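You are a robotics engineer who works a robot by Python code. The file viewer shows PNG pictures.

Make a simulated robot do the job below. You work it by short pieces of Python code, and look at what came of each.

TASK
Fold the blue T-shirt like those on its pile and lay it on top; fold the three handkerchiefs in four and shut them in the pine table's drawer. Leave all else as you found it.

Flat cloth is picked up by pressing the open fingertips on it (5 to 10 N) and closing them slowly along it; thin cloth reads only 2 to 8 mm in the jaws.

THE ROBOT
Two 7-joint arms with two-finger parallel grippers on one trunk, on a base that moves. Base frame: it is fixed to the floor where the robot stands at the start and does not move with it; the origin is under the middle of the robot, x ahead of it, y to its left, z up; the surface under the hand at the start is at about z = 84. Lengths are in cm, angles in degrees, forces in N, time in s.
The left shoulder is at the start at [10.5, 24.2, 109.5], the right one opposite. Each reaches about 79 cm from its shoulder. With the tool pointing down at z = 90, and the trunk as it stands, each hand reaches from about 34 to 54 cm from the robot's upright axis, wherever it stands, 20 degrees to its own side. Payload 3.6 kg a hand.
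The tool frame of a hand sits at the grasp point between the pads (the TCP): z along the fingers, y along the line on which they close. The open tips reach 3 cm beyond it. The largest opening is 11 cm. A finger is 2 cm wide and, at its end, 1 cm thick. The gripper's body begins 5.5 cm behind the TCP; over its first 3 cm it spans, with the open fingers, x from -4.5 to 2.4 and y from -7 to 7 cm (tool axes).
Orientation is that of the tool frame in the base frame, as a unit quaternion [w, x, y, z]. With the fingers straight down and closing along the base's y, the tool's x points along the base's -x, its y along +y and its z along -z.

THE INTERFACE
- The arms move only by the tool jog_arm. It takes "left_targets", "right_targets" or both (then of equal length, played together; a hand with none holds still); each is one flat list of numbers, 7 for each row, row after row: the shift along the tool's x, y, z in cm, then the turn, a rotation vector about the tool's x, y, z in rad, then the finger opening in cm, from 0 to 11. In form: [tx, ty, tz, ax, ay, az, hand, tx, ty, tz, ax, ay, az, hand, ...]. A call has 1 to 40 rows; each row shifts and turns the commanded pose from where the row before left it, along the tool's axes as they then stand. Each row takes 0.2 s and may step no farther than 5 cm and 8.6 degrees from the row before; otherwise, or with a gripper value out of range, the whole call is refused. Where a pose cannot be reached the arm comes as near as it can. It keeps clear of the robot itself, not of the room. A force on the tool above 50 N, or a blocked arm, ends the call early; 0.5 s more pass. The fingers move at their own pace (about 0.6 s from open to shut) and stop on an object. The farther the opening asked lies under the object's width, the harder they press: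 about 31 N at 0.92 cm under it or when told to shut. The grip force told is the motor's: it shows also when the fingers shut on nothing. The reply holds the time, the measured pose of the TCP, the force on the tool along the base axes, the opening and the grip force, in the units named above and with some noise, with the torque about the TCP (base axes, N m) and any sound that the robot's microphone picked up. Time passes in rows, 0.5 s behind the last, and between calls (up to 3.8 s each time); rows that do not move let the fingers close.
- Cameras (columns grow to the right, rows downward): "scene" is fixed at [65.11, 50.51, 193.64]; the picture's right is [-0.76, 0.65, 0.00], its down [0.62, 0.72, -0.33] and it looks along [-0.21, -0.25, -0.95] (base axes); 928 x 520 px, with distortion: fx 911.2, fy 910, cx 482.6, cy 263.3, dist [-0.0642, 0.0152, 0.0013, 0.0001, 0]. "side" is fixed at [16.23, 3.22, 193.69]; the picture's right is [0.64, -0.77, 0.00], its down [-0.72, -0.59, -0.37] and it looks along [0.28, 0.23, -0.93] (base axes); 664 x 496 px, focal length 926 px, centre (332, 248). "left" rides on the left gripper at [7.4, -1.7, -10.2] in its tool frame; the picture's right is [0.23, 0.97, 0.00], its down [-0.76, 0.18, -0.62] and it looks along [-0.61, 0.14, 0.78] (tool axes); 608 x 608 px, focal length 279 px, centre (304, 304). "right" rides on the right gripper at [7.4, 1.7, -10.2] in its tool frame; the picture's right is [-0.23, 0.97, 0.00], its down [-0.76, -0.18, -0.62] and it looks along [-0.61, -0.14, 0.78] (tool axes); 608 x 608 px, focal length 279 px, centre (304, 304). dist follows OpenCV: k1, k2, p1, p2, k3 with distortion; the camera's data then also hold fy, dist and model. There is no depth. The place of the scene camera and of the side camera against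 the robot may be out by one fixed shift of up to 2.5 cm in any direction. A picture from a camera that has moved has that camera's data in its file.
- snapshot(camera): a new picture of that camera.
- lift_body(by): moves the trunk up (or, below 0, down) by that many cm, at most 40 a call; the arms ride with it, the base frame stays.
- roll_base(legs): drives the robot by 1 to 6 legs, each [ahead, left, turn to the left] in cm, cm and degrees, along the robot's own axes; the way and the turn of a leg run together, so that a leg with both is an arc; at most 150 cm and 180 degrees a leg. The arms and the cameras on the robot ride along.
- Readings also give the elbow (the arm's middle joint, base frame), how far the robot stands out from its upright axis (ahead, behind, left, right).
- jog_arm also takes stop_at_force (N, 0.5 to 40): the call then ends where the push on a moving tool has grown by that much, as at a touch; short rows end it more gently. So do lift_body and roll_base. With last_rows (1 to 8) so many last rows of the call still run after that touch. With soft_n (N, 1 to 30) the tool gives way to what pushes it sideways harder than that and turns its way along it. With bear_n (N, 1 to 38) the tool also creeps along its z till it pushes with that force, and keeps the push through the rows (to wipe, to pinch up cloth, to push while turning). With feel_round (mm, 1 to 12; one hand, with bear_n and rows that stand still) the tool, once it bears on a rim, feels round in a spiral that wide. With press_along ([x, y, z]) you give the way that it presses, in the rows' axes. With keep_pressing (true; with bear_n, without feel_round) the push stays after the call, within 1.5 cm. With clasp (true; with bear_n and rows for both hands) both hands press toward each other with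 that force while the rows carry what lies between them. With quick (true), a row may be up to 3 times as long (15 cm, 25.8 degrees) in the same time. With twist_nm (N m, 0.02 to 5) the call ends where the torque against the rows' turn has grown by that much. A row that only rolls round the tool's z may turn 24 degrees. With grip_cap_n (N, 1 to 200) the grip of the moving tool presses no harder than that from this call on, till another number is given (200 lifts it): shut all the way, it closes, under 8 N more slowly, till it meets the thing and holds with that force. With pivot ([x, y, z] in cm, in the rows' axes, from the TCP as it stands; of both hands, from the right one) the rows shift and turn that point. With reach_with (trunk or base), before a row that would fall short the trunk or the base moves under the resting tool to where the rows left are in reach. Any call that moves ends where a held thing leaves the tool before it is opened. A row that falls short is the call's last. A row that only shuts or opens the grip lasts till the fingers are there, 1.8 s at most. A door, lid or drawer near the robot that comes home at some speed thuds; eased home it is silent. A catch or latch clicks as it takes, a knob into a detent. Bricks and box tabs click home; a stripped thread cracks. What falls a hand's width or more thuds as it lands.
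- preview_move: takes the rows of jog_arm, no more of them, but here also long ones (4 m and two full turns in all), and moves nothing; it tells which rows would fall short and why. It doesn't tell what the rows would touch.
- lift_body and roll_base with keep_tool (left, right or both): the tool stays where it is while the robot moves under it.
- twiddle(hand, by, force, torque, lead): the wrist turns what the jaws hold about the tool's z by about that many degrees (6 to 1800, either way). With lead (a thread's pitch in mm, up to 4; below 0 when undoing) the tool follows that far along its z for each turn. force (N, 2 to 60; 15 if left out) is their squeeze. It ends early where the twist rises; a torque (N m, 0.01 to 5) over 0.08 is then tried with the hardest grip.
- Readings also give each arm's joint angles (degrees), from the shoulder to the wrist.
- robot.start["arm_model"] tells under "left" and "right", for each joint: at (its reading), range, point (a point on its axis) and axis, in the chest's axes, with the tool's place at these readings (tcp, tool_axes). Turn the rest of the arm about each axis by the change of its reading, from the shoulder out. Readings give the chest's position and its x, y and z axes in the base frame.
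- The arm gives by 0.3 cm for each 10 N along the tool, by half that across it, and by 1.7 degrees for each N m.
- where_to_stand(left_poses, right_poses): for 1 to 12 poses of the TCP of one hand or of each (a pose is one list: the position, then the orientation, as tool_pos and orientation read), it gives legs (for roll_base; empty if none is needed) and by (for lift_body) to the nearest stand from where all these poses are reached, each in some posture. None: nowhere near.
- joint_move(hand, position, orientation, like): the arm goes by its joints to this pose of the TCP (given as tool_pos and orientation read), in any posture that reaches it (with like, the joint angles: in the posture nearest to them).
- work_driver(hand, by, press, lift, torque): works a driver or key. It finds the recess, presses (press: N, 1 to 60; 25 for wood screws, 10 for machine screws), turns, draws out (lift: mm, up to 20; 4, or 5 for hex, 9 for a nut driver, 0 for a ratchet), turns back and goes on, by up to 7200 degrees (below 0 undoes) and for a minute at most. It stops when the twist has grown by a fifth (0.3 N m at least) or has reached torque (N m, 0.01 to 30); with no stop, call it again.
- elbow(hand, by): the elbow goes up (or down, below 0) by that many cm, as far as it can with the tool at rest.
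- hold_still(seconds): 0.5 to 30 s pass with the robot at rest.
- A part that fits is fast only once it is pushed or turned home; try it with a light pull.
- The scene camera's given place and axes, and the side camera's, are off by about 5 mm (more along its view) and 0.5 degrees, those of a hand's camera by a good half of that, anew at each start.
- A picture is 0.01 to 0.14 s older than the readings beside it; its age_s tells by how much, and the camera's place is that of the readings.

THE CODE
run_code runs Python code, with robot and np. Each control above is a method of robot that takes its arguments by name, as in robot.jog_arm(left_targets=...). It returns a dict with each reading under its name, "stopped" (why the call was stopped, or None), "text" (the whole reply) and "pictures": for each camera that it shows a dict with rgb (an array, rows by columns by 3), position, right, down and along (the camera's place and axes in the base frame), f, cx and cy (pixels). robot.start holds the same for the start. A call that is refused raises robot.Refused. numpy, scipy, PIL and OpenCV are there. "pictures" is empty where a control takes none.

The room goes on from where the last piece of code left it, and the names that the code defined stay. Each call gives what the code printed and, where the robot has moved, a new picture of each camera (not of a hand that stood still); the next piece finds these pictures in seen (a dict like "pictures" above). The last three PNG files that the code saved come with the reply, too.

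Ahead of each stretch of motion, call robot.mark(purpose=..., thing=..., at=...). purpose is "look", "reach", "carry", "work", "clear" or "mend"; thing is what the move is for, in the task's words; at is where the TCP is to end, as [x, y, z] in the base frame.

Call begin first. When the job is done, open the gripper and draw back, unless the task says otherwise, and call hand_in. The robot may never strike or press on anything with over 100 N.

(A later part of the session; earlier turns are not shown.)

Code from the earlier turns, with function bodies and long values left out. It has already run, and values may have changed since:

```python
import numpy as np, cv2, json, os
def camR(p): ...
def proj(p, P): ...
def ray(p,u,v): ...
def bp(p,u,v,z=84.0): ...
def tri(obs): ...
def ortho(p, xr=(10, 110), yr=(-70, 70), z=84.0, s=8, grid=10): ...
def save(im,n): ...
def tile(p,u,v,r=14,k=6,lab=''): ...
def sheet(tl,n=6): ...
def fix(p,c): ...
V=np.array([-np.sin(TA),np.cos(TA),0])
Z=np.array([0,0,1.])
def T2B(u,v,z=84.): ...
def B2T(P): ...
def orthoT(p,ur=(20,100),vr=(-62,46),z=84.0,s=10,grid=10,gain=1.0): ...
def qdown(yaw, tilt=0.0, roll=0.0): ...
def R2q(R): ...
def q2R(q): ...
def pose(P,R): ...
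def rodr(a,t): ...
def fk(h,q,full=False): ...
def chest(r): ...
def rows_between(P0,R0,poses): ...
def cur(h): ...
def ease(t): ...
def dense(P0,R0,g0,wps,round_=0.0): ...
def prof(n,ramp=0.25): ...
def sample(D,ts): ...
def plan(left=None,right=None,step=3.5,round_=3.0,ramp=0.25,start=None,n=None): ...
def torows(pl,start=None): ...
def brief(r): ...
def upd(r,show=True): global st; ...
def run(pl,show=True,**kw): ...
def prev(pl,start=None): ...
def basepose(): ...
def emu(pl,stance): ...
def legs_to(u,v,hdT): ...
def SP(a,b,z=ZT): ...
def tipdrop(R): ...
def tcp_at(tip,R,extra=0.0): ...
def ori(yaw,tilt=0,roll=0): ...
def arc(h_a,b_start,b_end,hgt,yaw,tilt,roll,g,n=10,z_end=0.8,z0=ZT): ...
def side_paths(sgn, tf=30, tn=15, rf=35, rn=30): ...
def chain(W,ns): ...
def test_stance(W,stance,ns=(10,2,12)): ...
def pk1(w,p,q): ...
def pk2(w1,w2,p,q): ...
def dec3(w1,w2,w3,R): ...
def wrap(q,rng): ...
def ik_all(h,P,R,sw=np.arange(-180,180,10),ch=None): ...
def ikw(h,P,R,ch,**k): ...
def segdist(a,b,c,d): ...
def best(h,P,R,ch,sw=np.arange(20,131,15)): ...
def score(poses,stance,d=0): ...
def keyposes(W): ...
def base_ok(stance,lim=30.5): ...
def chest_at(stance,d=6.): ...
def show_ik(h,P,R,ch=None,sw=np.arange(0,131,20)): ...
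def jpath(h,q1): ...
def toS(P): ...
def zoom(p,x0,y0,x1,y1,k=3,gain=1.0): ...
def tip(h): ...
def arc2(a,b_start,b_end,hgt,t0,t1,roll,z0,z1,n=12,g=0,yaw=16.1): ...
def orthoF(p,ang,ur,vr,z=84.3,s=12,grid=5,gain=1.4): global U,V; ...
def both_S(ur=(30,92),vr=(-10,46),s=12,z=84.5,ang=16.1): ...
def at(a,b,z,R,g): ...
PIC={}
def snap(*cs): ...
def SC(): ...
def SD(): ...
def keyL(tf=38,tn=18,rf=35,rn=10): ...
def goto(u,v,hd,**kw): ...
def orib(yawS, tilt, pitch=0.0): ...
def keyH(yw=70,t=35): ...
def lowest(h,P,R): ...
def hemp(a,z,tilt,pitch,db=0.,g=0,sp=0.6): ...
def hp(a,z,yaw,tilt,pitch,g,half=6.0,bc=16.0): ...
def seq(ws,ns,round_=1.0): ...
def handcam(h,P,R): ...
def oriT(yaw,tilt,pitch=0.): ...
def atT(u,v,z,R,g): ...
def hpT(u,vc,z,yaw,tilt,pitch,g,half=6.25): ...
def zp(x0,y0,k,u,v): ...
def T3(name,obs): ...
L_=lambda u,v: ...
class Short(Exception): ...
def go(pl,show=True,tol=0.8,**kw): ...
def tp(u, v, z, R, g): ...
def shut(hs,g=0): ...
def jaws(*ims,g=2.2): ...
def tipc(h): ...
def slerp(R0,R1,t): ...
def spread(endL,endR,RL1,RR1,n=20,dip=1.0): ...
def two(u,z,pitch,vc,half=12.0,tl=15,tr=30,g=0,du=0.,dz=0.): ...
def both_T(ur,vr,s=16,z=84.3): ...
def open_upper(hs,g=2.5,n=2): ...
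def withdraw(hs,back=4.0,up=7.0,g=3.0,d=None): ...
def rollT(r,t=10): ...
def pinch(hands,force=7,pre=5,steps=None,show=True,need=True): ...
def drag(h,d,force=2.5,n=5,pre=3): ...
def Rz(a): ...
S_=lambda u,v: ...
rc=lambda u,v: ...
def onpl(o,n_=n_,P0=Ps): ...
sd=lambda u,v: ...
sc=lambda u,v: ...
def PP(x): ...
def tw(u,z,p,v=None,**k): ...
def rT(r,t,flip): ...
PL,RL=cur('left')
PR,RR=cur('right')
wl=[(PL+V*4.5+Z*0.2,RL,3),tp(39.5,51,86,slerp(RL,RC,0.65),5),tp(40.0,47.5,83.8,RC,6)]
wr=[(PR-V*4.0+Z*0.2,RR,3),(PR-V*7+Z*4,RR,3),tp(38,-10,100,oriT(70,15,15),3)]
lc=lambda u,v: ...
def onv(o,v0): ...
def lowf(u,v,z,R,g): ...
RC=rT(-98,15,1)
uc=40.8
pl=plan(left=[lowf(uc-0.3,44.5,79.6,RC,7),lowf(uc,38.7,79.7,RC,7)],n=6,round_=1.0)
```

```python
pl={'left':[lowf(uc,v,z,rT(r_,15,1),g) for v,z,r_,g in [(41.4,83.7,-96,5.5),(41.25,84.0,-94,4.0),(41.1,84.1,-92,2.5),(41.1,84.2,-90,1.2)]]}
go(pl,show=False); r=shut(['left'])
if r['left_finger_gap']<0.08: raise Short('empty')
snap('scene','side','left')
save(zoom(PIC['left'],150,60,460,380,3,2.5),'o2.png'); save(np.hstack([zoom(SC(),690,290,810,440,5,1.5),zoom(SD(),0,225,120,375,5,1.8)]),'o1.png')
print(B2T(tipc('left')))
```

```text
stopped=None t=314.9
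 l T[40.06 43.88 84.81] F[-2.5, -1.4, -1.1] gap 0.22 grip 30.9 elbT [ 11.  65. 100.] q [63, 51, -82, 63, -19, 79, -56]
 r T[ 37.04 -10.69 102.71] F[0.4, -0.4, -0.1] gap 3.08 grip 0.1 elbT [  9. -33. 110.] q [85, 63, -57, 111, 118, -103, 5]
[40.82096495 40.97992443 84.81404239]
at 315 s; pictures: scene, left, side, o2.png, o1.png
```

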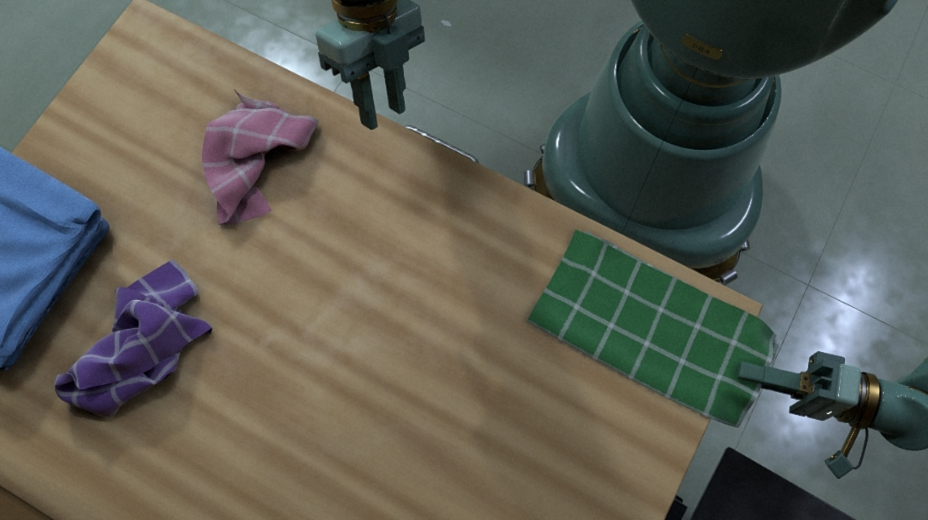

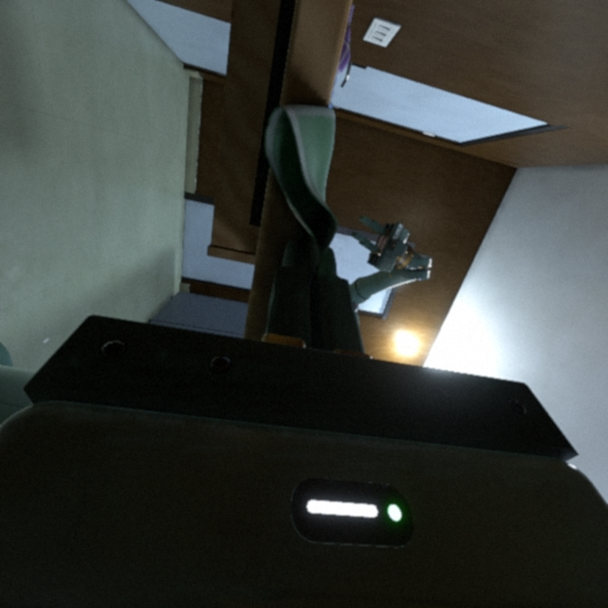

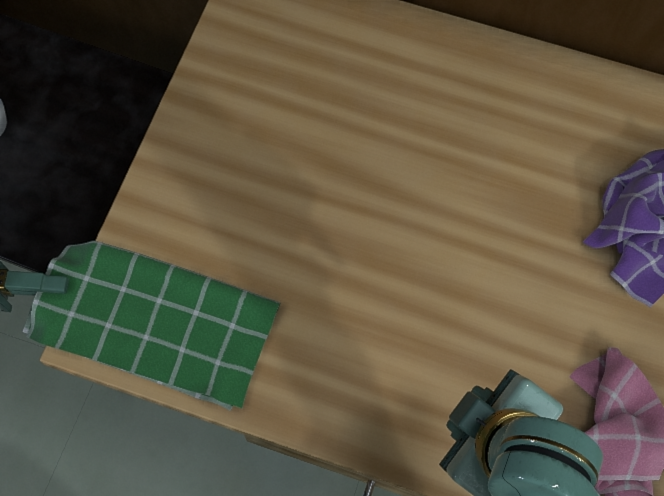

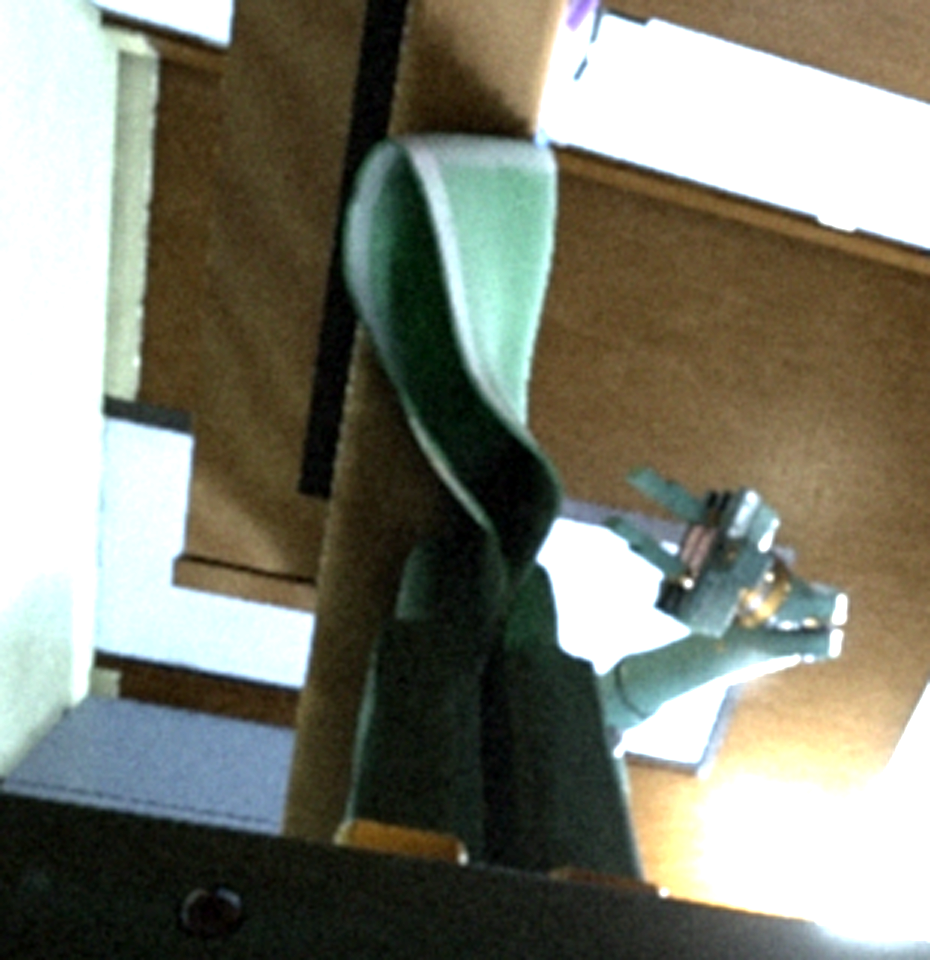

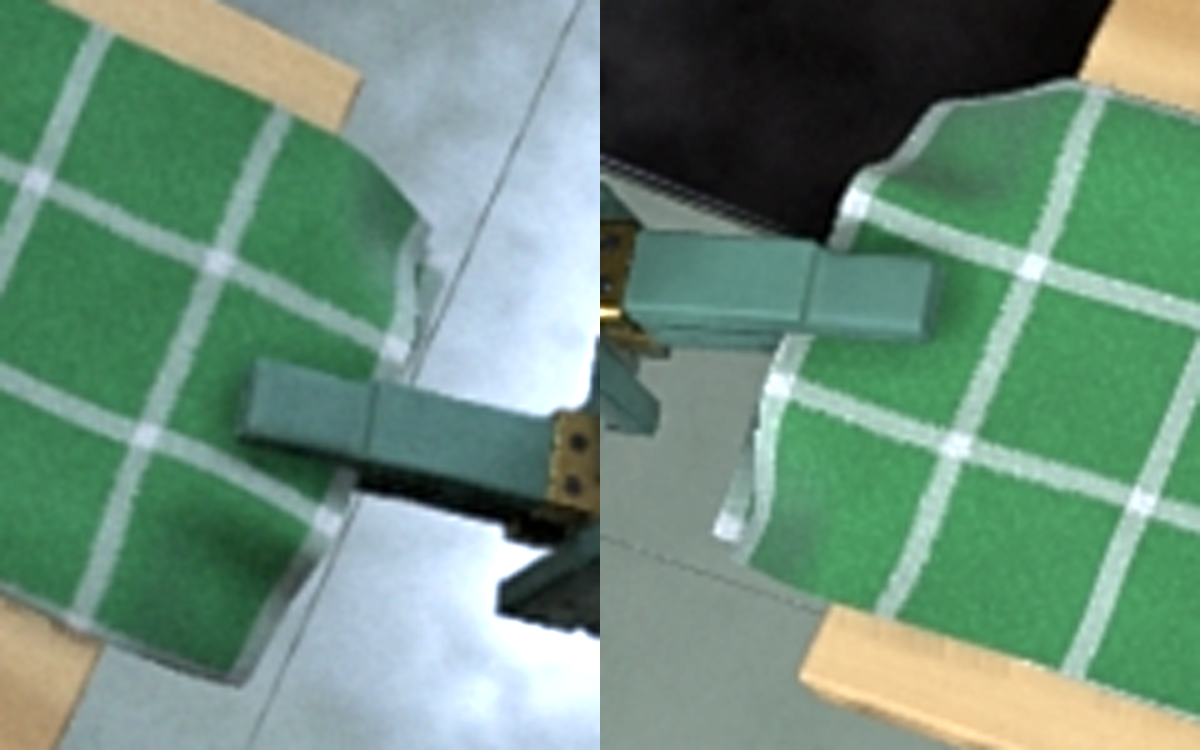

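```python
robot.mark(purpose='work',thing='green handkerchief',at=[float(x) for x in T2B(uc,-12,95)])
w=[tp(uc,40,89,rT(-75,15,1),0),tp(uc,35,99,rT(-42,15,1),0),tp(uc,30,111.7,rT(-5,15,1),0)]
go(plan(left=w,n=14),show=False)
r=upd(robot.roll_base(legs=[[0,-20,0]])); print(B2T(basepose()[0]),basepose()[1]-20.8, B2T(tipc('left')))
u1,v1,_=B2T(tipc('left'))
w=[tp(uc,v1-5,106,rT(0,15,1),0),tp(uc,v1-14,98,rT(5,15,1),0),tp(uc,v1-22,92.5,rT(5,15,1),0)]
pl=plan(left=w,n=14); print(prev(pl))
go(pl); snap('scene','side'); both_T((26,56),(-22,22),14)
```

```text
stopped=None t=320.9
 l T[ 40.11  10.23 114.58] F[-0.5, 0.0, -0.9] gap 0.22 grip 30.8 elbT [ 15.  33. 134.] q [147, 24, -121, 88, -82, 85, 28]
 r T[ 37.3  -30.77 102.7 ] F[0.3, -0.3, 0.4] gap 3.08 grip 0.1 elbT [ 10. -53. 110.] q [85, 63, -57, 111, 118, -103, 5]
[-15.59200472  -1.56518012   0.        ] 0.3000000000000007 [ 40.87911724   9.98049457 111.69184731]
every row is in reach
stopped=None t=324.7
 l T[ 39.98 -12.18  95.39] F[-0.2, 0.3, -0.4] gap 0.22 grip 31.5 elbT [ 21.  11. 121.] q [120, -18, -119, 59, -96, 84, 47]
 r T[ 37.3  -30.72 102.74] F[0.1, -0.3, 0.3] gap 3.08 grip 0.0 elbT [ 10. -53. 110.] q [85, 63, -57, 111, 118, -103, 5]
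at 326 s; pictures: scene, right, left, side, o1.png
```

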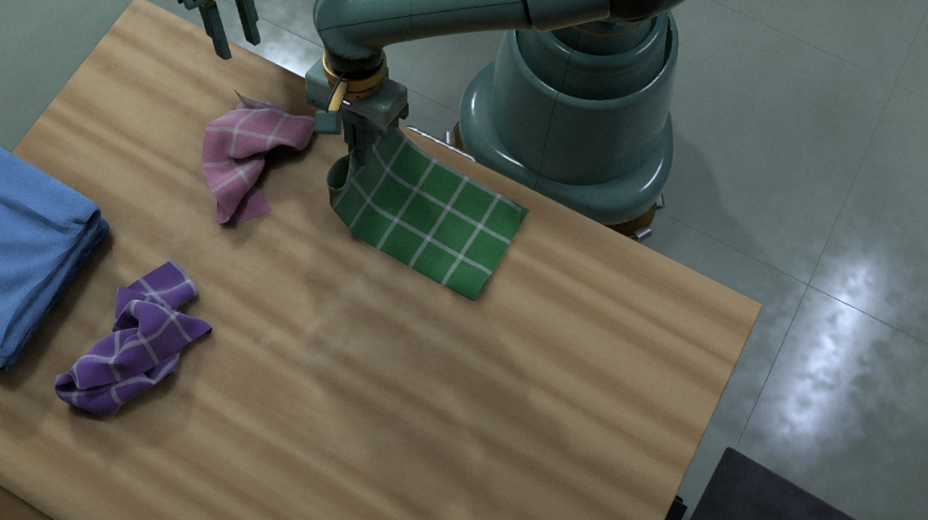

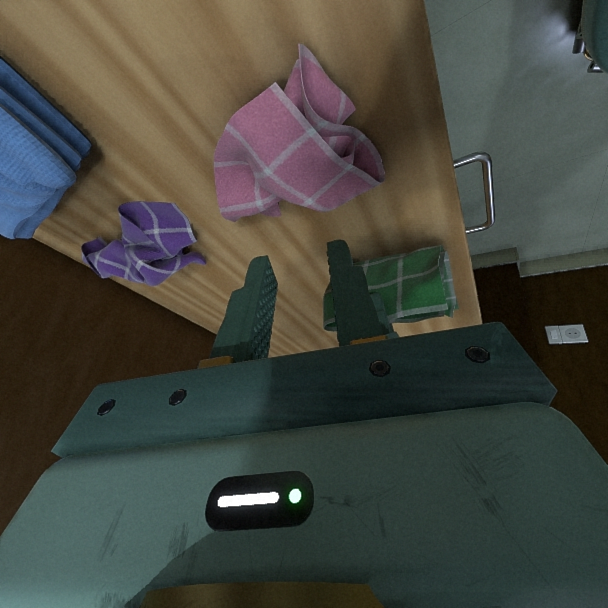

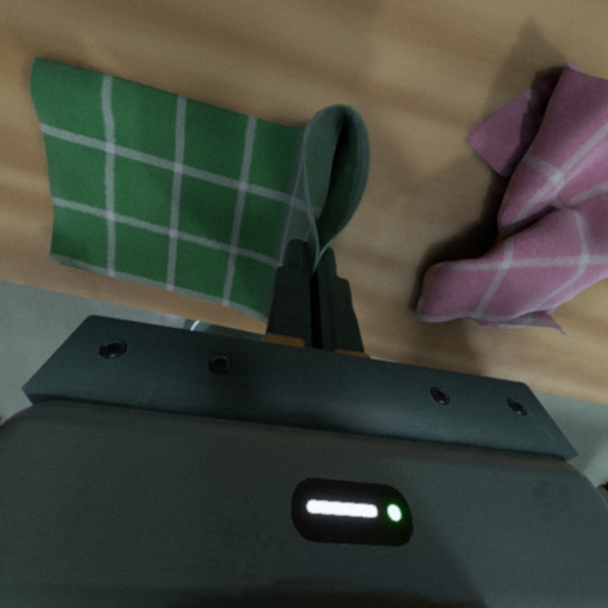

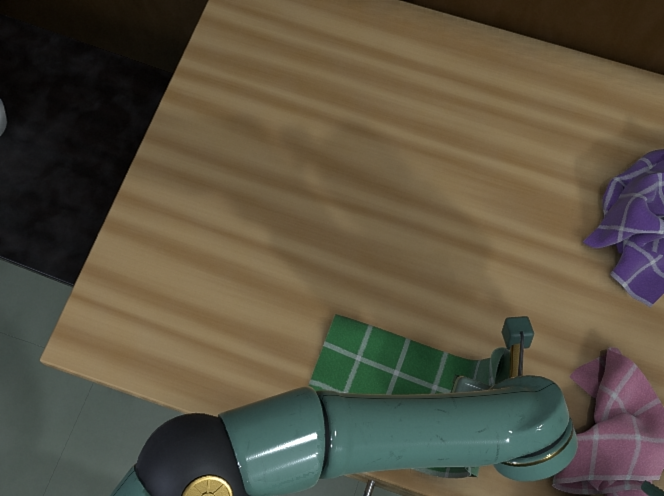

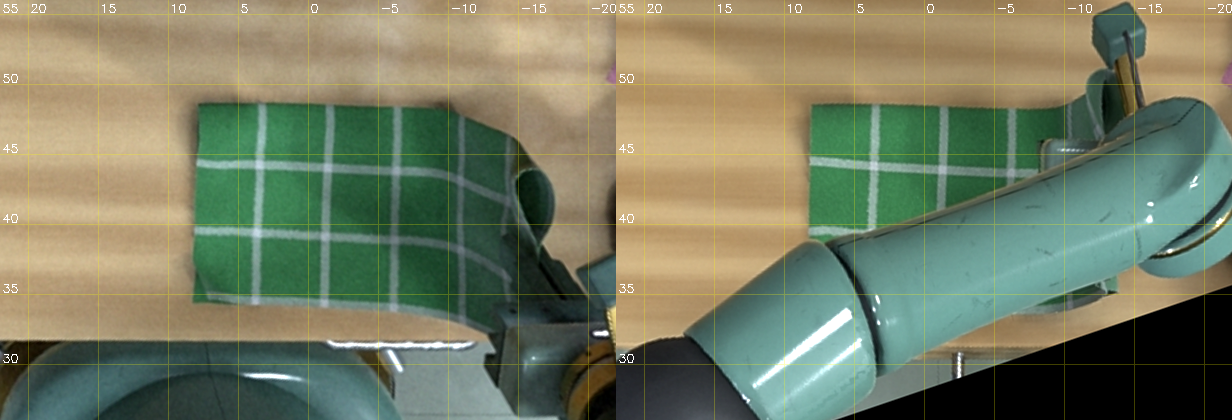

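```python
robot.mark(purpose='work',thing='green handkerchief',at=[float(x) for x in T2B(41.3,7,88)])
w=[tp(uc,-8.5,94.3,rT(-10,15,1),0),tp(41.0,-1,92,rT(-35,15,1),0),tp(41.2,4.9,86.8,rT(-50,15,1),0)]
print(lowest('left',*tp(41.2,4.9,85.6,rT(-50,15,1),0)[:2]))
go(plan(left=w,n=12)); snap('scene','side','left'); both_T((26,56),(-15,18),18)
```

```text
(np.float64(84.8), np.float64(91.3), np.float64(94.3))
stopped=None t=328.4
 l T[40.44  7.21 88.73] F[-2.1, -1.5, -1.1] gap 0.22 grip 30.7 elbT [ 17.  42. 108.] q [90, 44, -98, 98, -82, 33, 35]
 r T[ 37.33 -30.68 102.74] F[0.4, 0.0, 0.1] gap 3.08 grip 0.1 elbT [ 10. -53. 110.] q [85, 63, -57, 111, 118, -103, 5]
at 328 s; pictures: scene, left, side, o1.png
```

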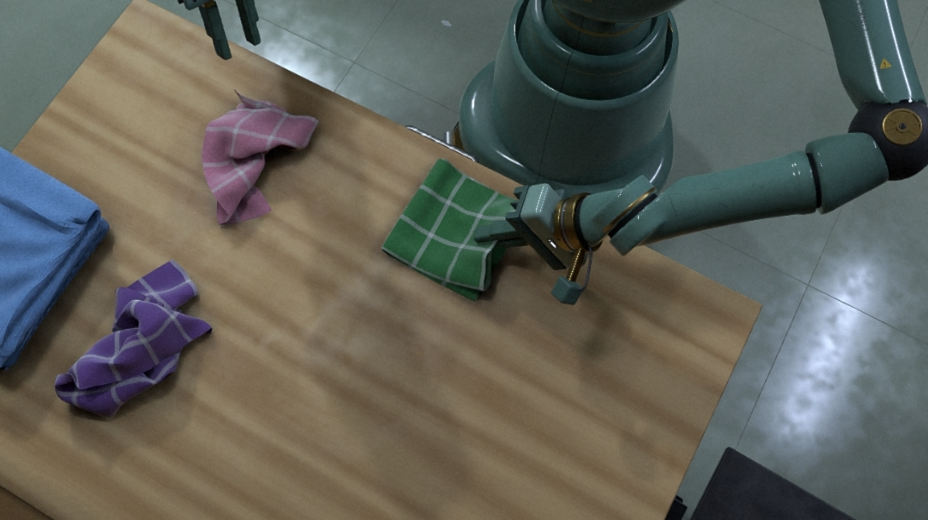

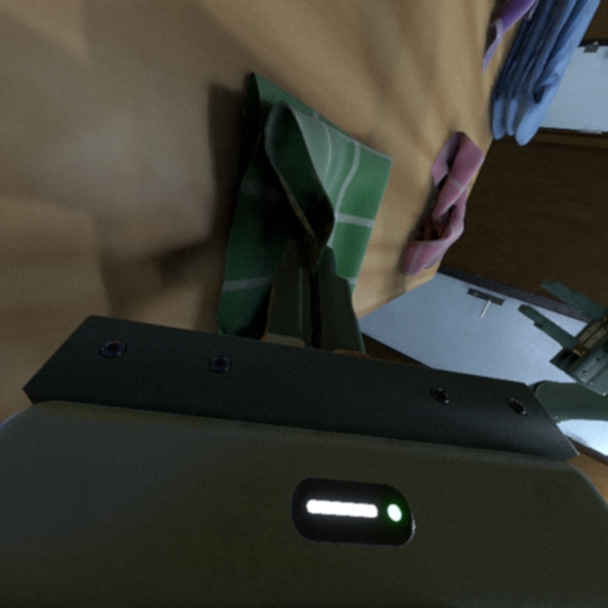

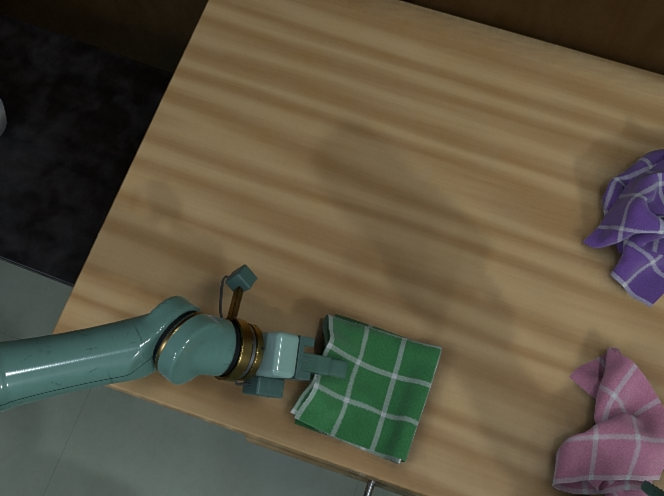

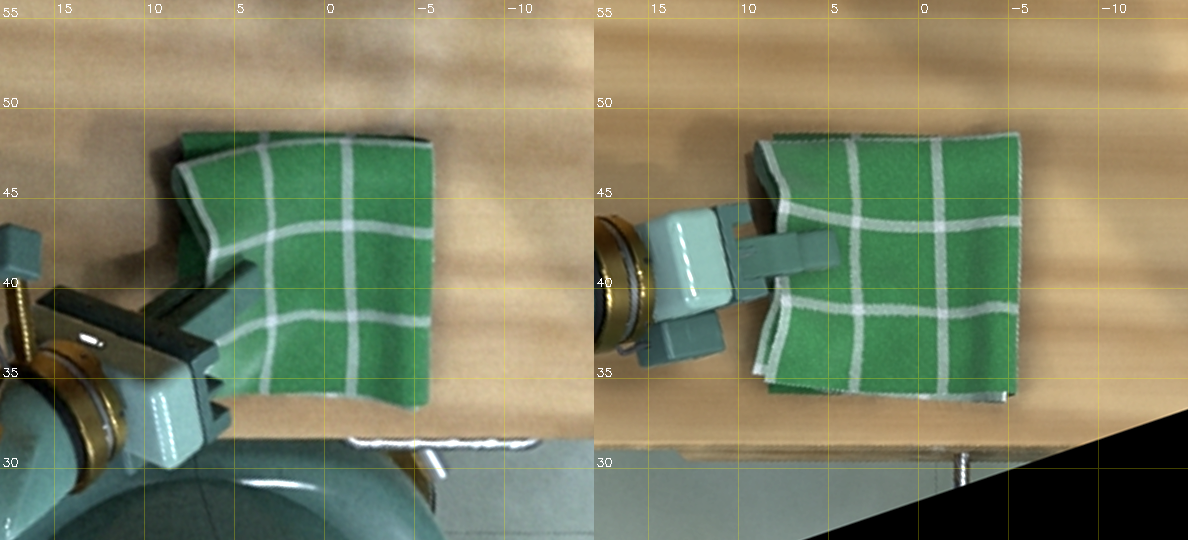

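```python
go(plan(left=[tp(41.3,4.8,85.9,rT(-50,15,1),0)],n=2),show=False)
robot.mark(purpose='clear',thing='green handkerchief',at=[float(x) for x in T2B(40,16,101)])
go(open_upper(['left']),show=False)
P,R=cur('left')
go(plan(left=[(P+V*4.5+Z*0.1,R,3),(P+V*7+Z*4,R,3),tp(40,15,99,slerp(R,oriT(-90,55),0.35),4)],n=9,round_=1.5)); snap('scene','side','right'); both_T((28,90),(-40,14),11)
```

```text
stopped=None t=332.1
 l T[ 39.53  17.28 100.91] F[-2.2, -1.2, -1.2] gap 3.95 grip 0.1 elbT [ 12.  47. 114.] q [105, 58, -94, 97, -68, 62, 45]
 r T[ 37.33 -30.67 102.74] F[0.5, -0.2, 0.0] gap 3.08 grip 0.1 elbT [ 10. -53. 110.] q [86, 63, -57, 111, 118, -103, 5]
at 332 s; pictures: scene, left, side, o1.png
```

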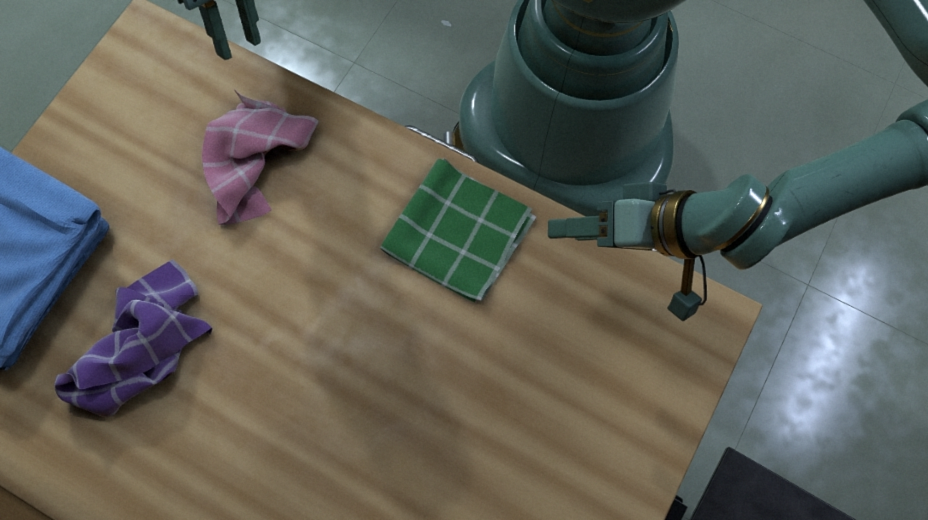

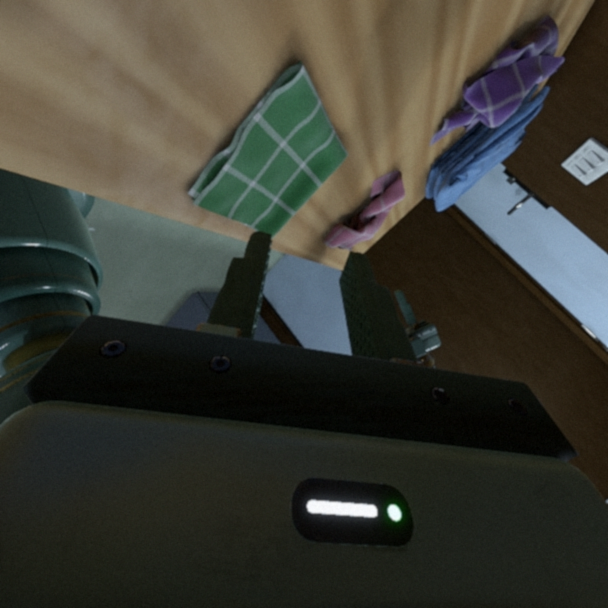

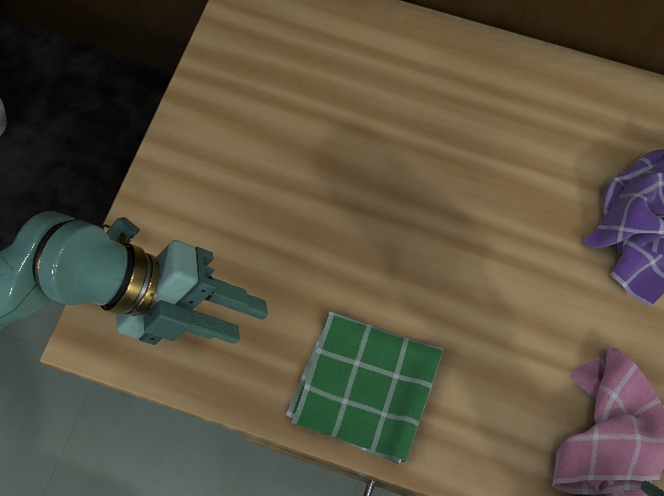

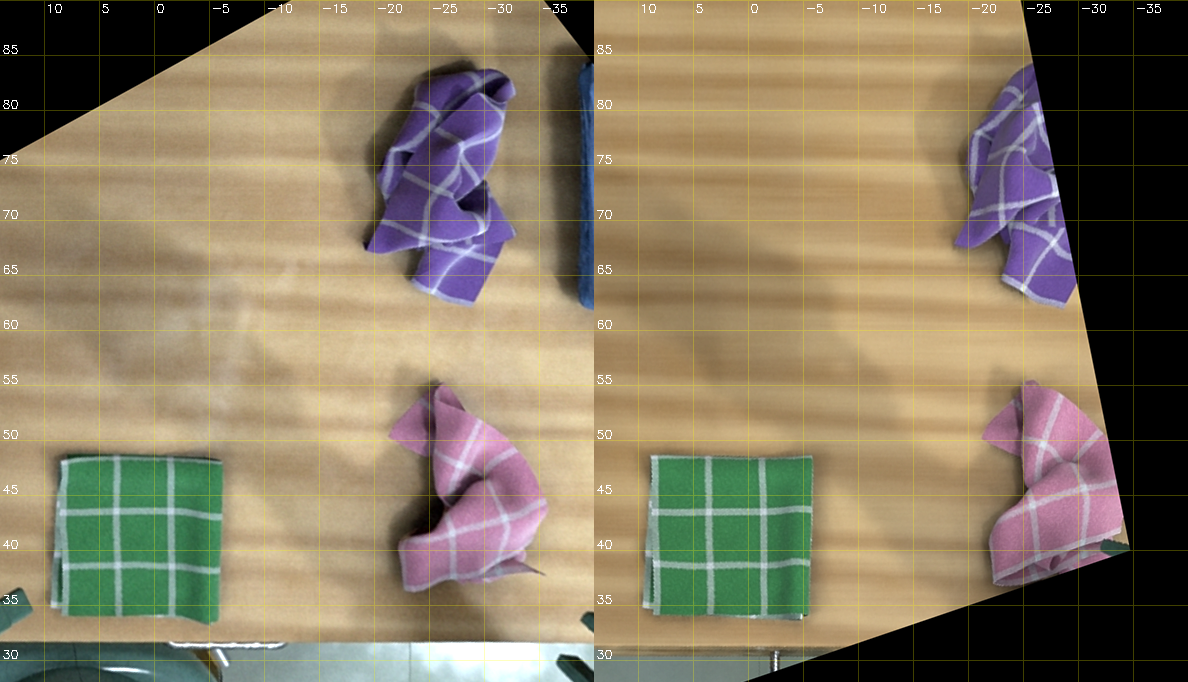

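```python
snap('scene','side','right','left')
save(np.hstack([zoom(SC(),190,75,330,235,5,1.6),zoom(PIC['right'],205,30,395,230,4,1.4)]),'o1.png')
save(zoom(PIC['left'],310,150,430,270,7,2.0),'o2.png')
```

```text
at 332 s; pictures: o1.png, o2.png
```

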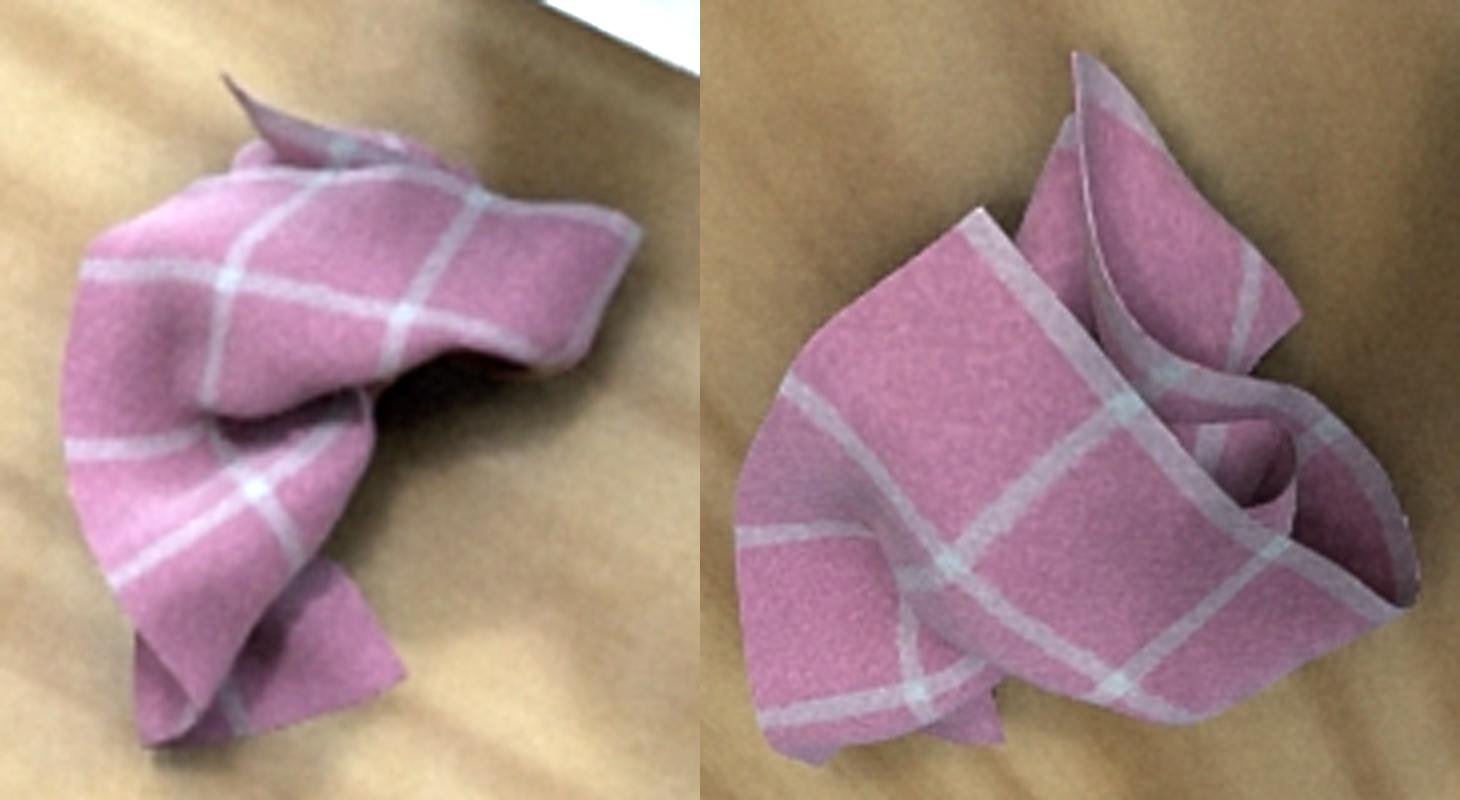

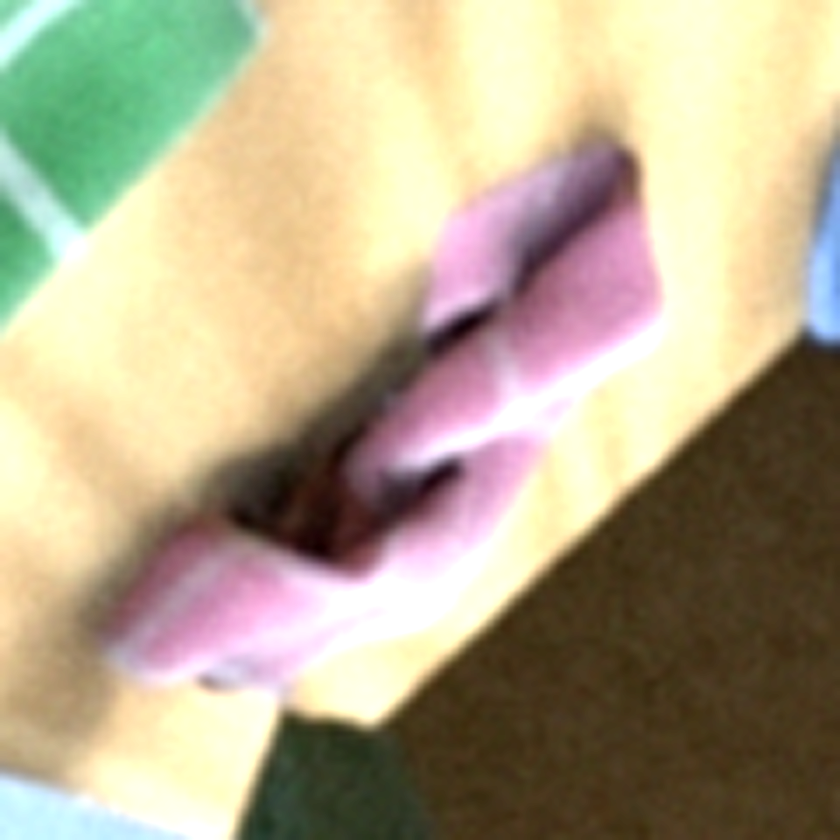

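```python
sc=lambda u,v:(SC(),)+zp(190,75,5,u,v); rc=lambda u,v:(PIC['right'],)+zp(205,30,4,u-700,v)
print('cam',B2T(np.array(PIC['right']['position'])).round(1))
T3('tip',[sc(224,74),rc(1074,52)]); T3('upper line1',[sc(345,152),rc(1165,375)])
T3('top layer x',[sc(328,178),rc(1125,405)]); T3('top layer x2',[sc(478,197),rc(1278,550)]); T3('top layer corner',[sc(200,182),rc(980,207)])
T3('hidden bit',[sc(240,145),rc(1070,117)])
T3('right end',[sc(400,133),rc(1301,316)]); T3('right end b',[sc(470,172),rc(1301,316)])
T3('grid',[sc(230,275),rc(950,568)])
for q in [(1170,155),(1250,245),(1301,316),(1070,117),(1020,240)]: print(q,[B2T(bp(*rc(*q),z)).round(1) for z in (84.3,85.3)])
save(np.hstack([orthoT(PIC['right'],(32,46),(-38,-22),85.5,40,1,1.5),orthoT(SC(),(32,46),(-38,-22),85.5,40,1,1.5)]),'o1.png')
```

```text
cam [ 30.5 -39.3 109.2]
tip [ 38.3 -34.9  85.6] [0.17 0.17]
upper line1 [ 39.1 -30.2  86.5] [0.18 0.18]
top layer x [ 40.1 -30.1  86.7] [0.2 0.2]
top layer x2 [ 38.7 -26.1  86.9] [0.11 0.11]
top layer corner [ 41.2 -33.8  85.2] [0.19 0.19]
hidden bit [ 39.4 -34.   84.2] [0.1 0.1]
right end [ 37.1 -29.6  85.2] [0.26 0.26]
right end b [ 37.1 -28.5  83.4] [0.37 0.37]
grid [ 44.3 -29.8  88.7] [0.21 0.21]
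(1170, 155) [array([ 38.1, -32.7,  84.3]), array([ 37.8, -32.9,  85.3])]
(1250, 245) [array([ 37.5, -30.7,  84.3]), array([ 37.2, -31. ,  85.3])]
(1301, 316) [array([ 37.1, -29.1,  84.3]), array([ 36.9, -29.5,  85.3])]
(1070, 117) [array([ 39.4, -34.1,  84.3]), array([ 39.1, -34.3,  85.3])]
(1020, 240) [array([ 41.4, -32.9,  84.3]), array([ 41. , -33.2,  85.3])]
at 332 s; pictures: o1.png
```

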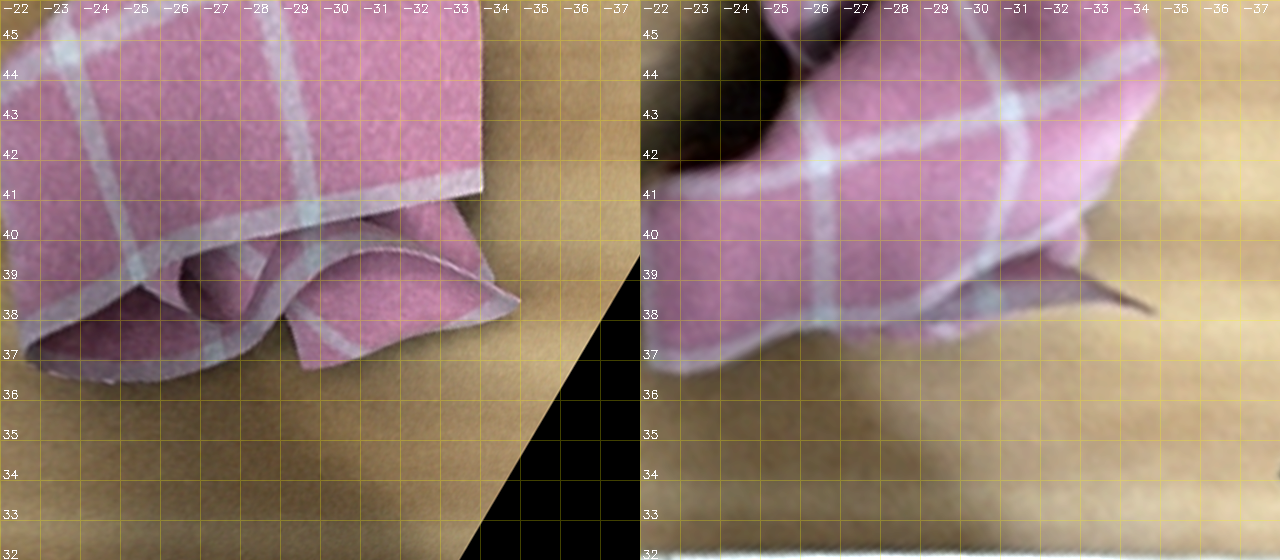

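```python
RP=oriT(88,45)
G=atT(38.6,-33.9,84.75,RP,2.8); print(B2T(G[0]+3*RP[:,2]),lowest('right',*G[:2]))
pre=(G[0]-V*3.5+Z*1.5,RP,2.8)
robot.mark(purpose='reach',thing='pink handkerchief',at=[float(x) for x in G[0]])
go(plan(right=[(pre[0]-V*1+Z*5,RP,2.8),pre],n=9)); snap('scene','side','right')
save(np.hstack([zoom(SC(),160,40,300,200,5,1.6),zoom(PIC['right'],205,130,395,330,4,1.6)]),'o1.png')
```

```text
[ 38.6        -33.9         85.31568542] (np.float64(89.6), np.float64(87.0), np.float64(95.9))
stopped=None t=334.4
 l T[ 39.51  17.24 100.93] F[-2.2, -1.4, -0.9] gap 3.95 grip 0.0 elbT [ 12.  47. 114.] q [105, 58, -94, 97, -68, 62, 45]
 r T[ 38.5  -39.52  88.95] F[0.0, -0.7, 0.9] gap 2.79 grip 0.1 elbT [  9. -52. 104.] q [64, 59, -50, 68, 148, -104, -54]
at 334 s; pictures: scene, right, side, o1.png
```

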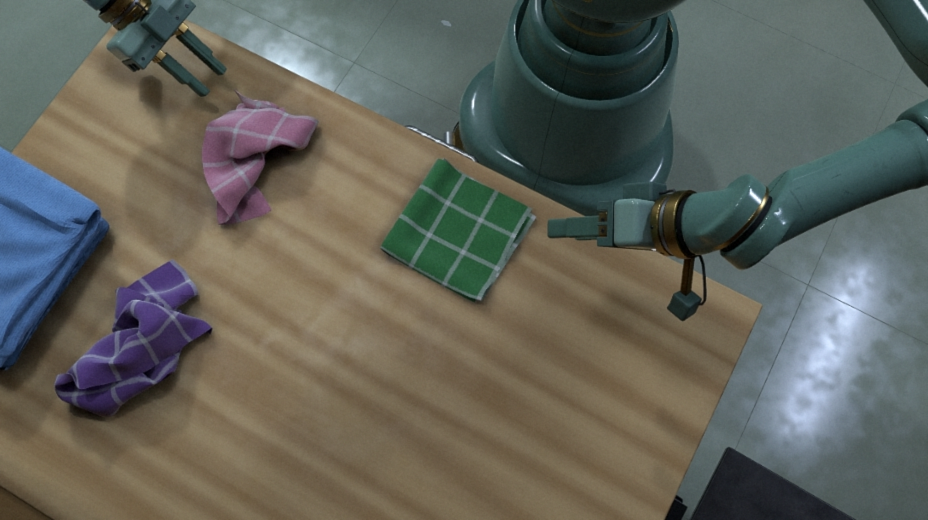

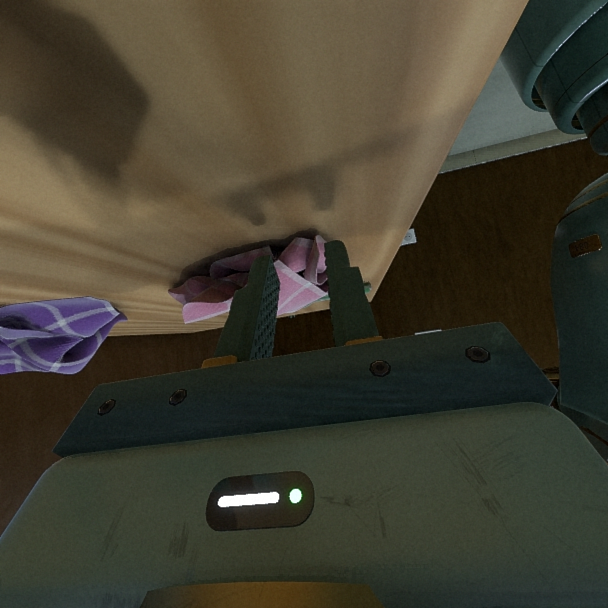

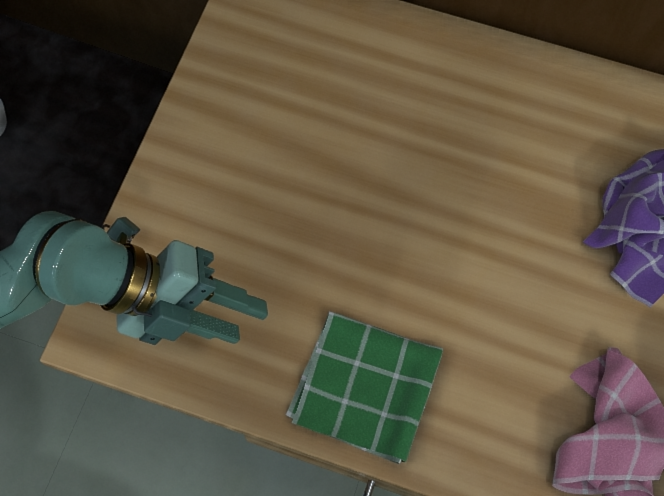

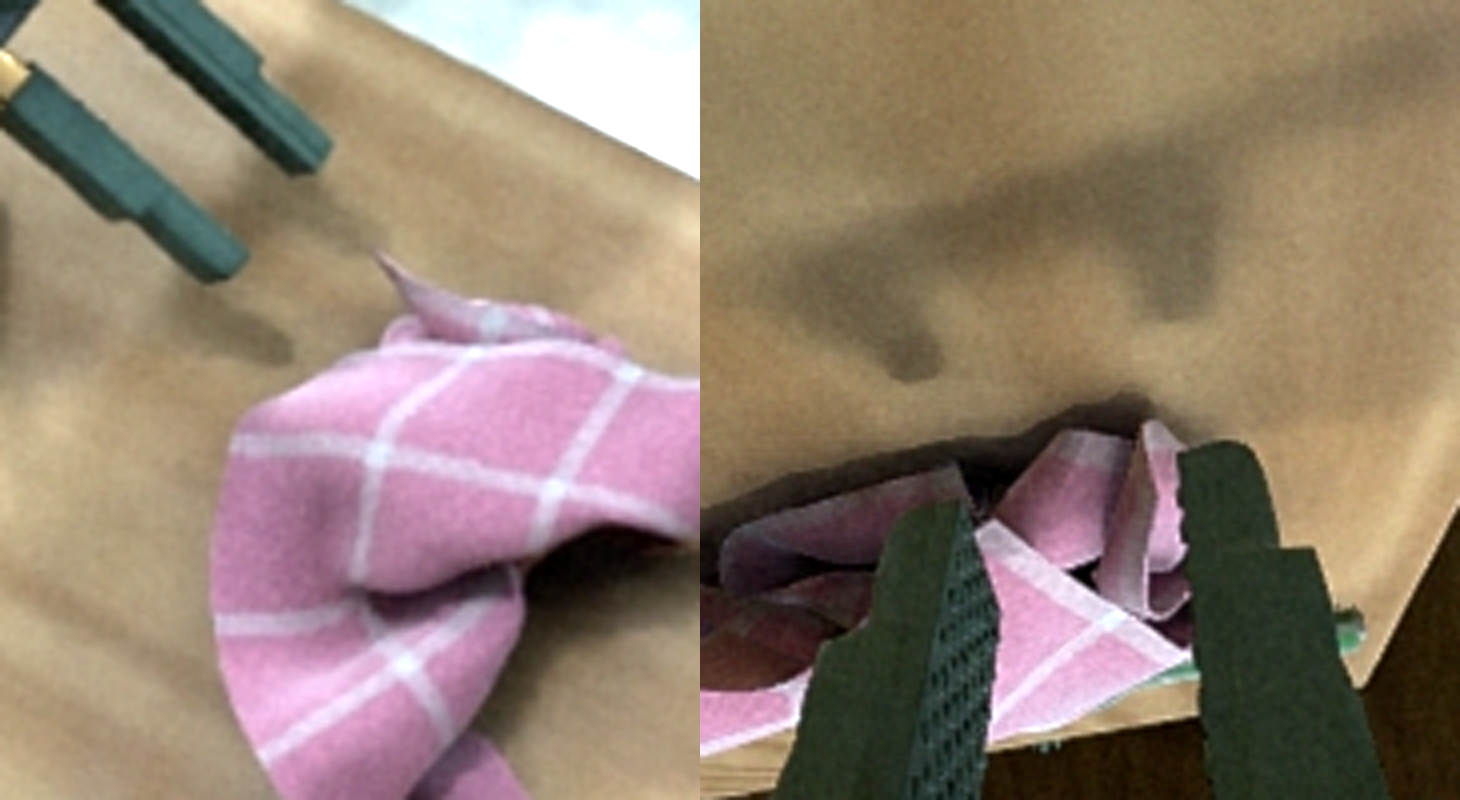

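```python
p=PIC['right']; im=zoom(p,255,215,345,305,10,1.8).copy()
for n,q in dict(tip=(38.3,-34.9,85.6),hid=(39.4,-34,84.3),up1=(39.1,-30.2,86.5),low=(38.1,-32.7,84.3),topc=(41.2,-33.8,85.2),e=(37.1,-29.1,84.3)).items():
    x,y=proj(p,T2B(*q)); c=(int((x-255+.5)*10),int((y-215+.5)*10)); cv2.circle(im,c,4,(255,255,0),-1); cv2.putText(im,n,(c[0]+5,c[1]),0,0.6,(255,255,0),2)
save(im,'o1.png')
im=zoom(SC(),190,50,280,130,10,1.6).copy()
P,R=cur('right')
for sx in (-1,1):
  for sy in (-1,1):
    x,y=proj(SC(),P+R@np.array([sx*0.8,sy*1.4,3])); cv2.circle(im,(int((x-190+.5)*10),int((y-50+.5)*10)),4,(255,255,0),-1)
save(im,'o2.png')
```

```text
at 334 s; pictures: o1.png, o2.png
```

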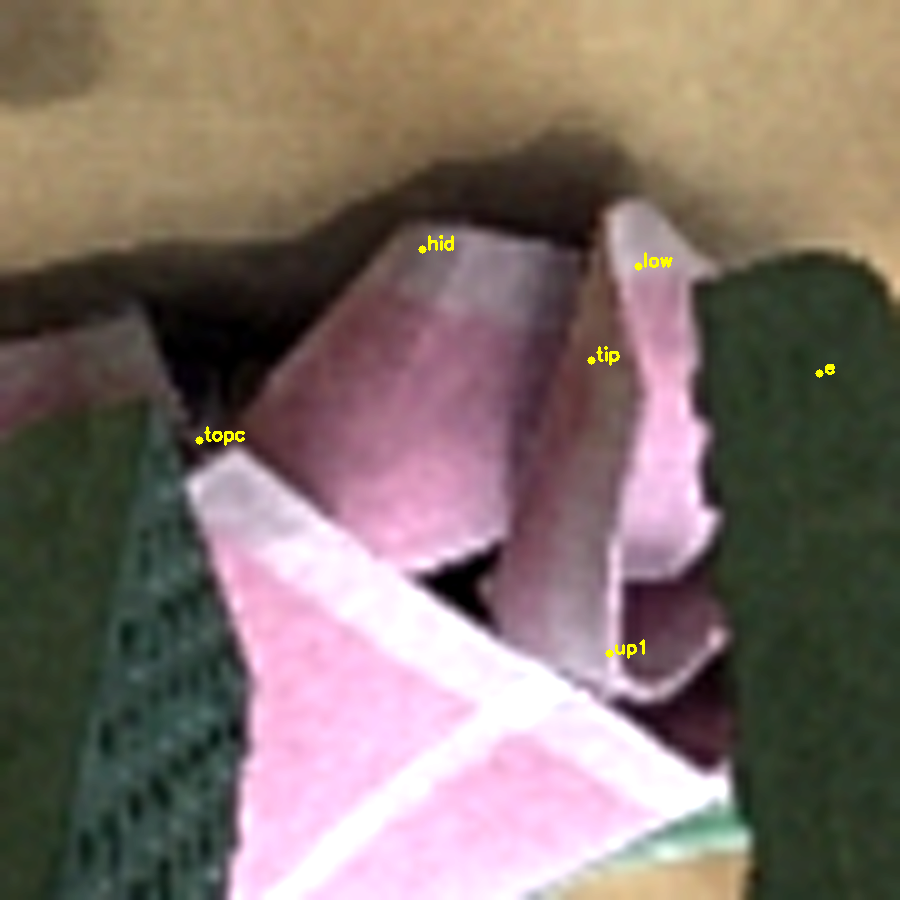

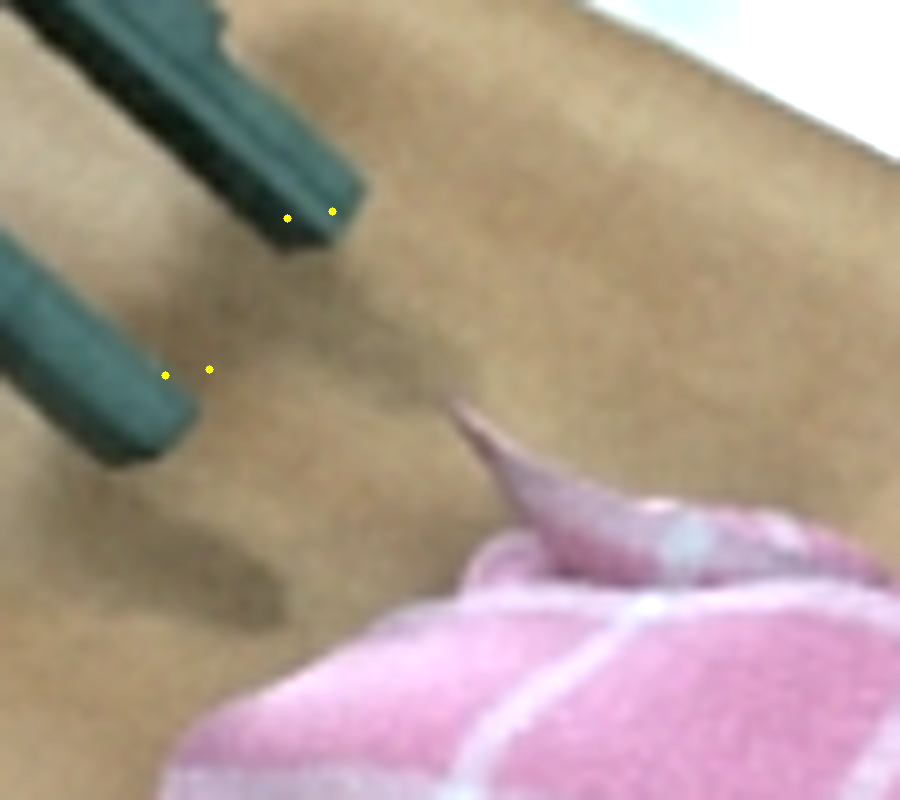

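```python
RP=oriT(88,28)
G=atT(38.7,-32.9,84.55,RP,2.6)
robot.mark(purpose='reach',thing='pink handkerchief',at=[float(x) for x in G[0]])
go(plan(right=[(G[0]-V*2.2+Z*0.5,RP,2.6),G],n=6,round_=1.0),stop_at_force=5); snap('scene','right')
save(np.hstack([zoom(SC(),160,40,300,200,5,1.6),zoom(PIC['right'],205,160,395,360,4,1.6)]),'o1.png')
```

```text
stopped=None t=336.9
 l T[ 39.51  17.25 100.92] F[-2.2, -1.3, -1.0] gap 3.95 grip 0.0 elbT [ 12.  47. 114.] q [105, 58, -94, 97, -68, 62, 45]
 r T[ 38.65 -34.36  87.51] F[-0.1, -0.2, 1.1] gap 2.79 grip 0.0 elbT [ 10. -51. 104.] q [67, 58, -55, 84, 128, -98, -39]
at 337 s; pictures: scene, right, side, o1.png
```

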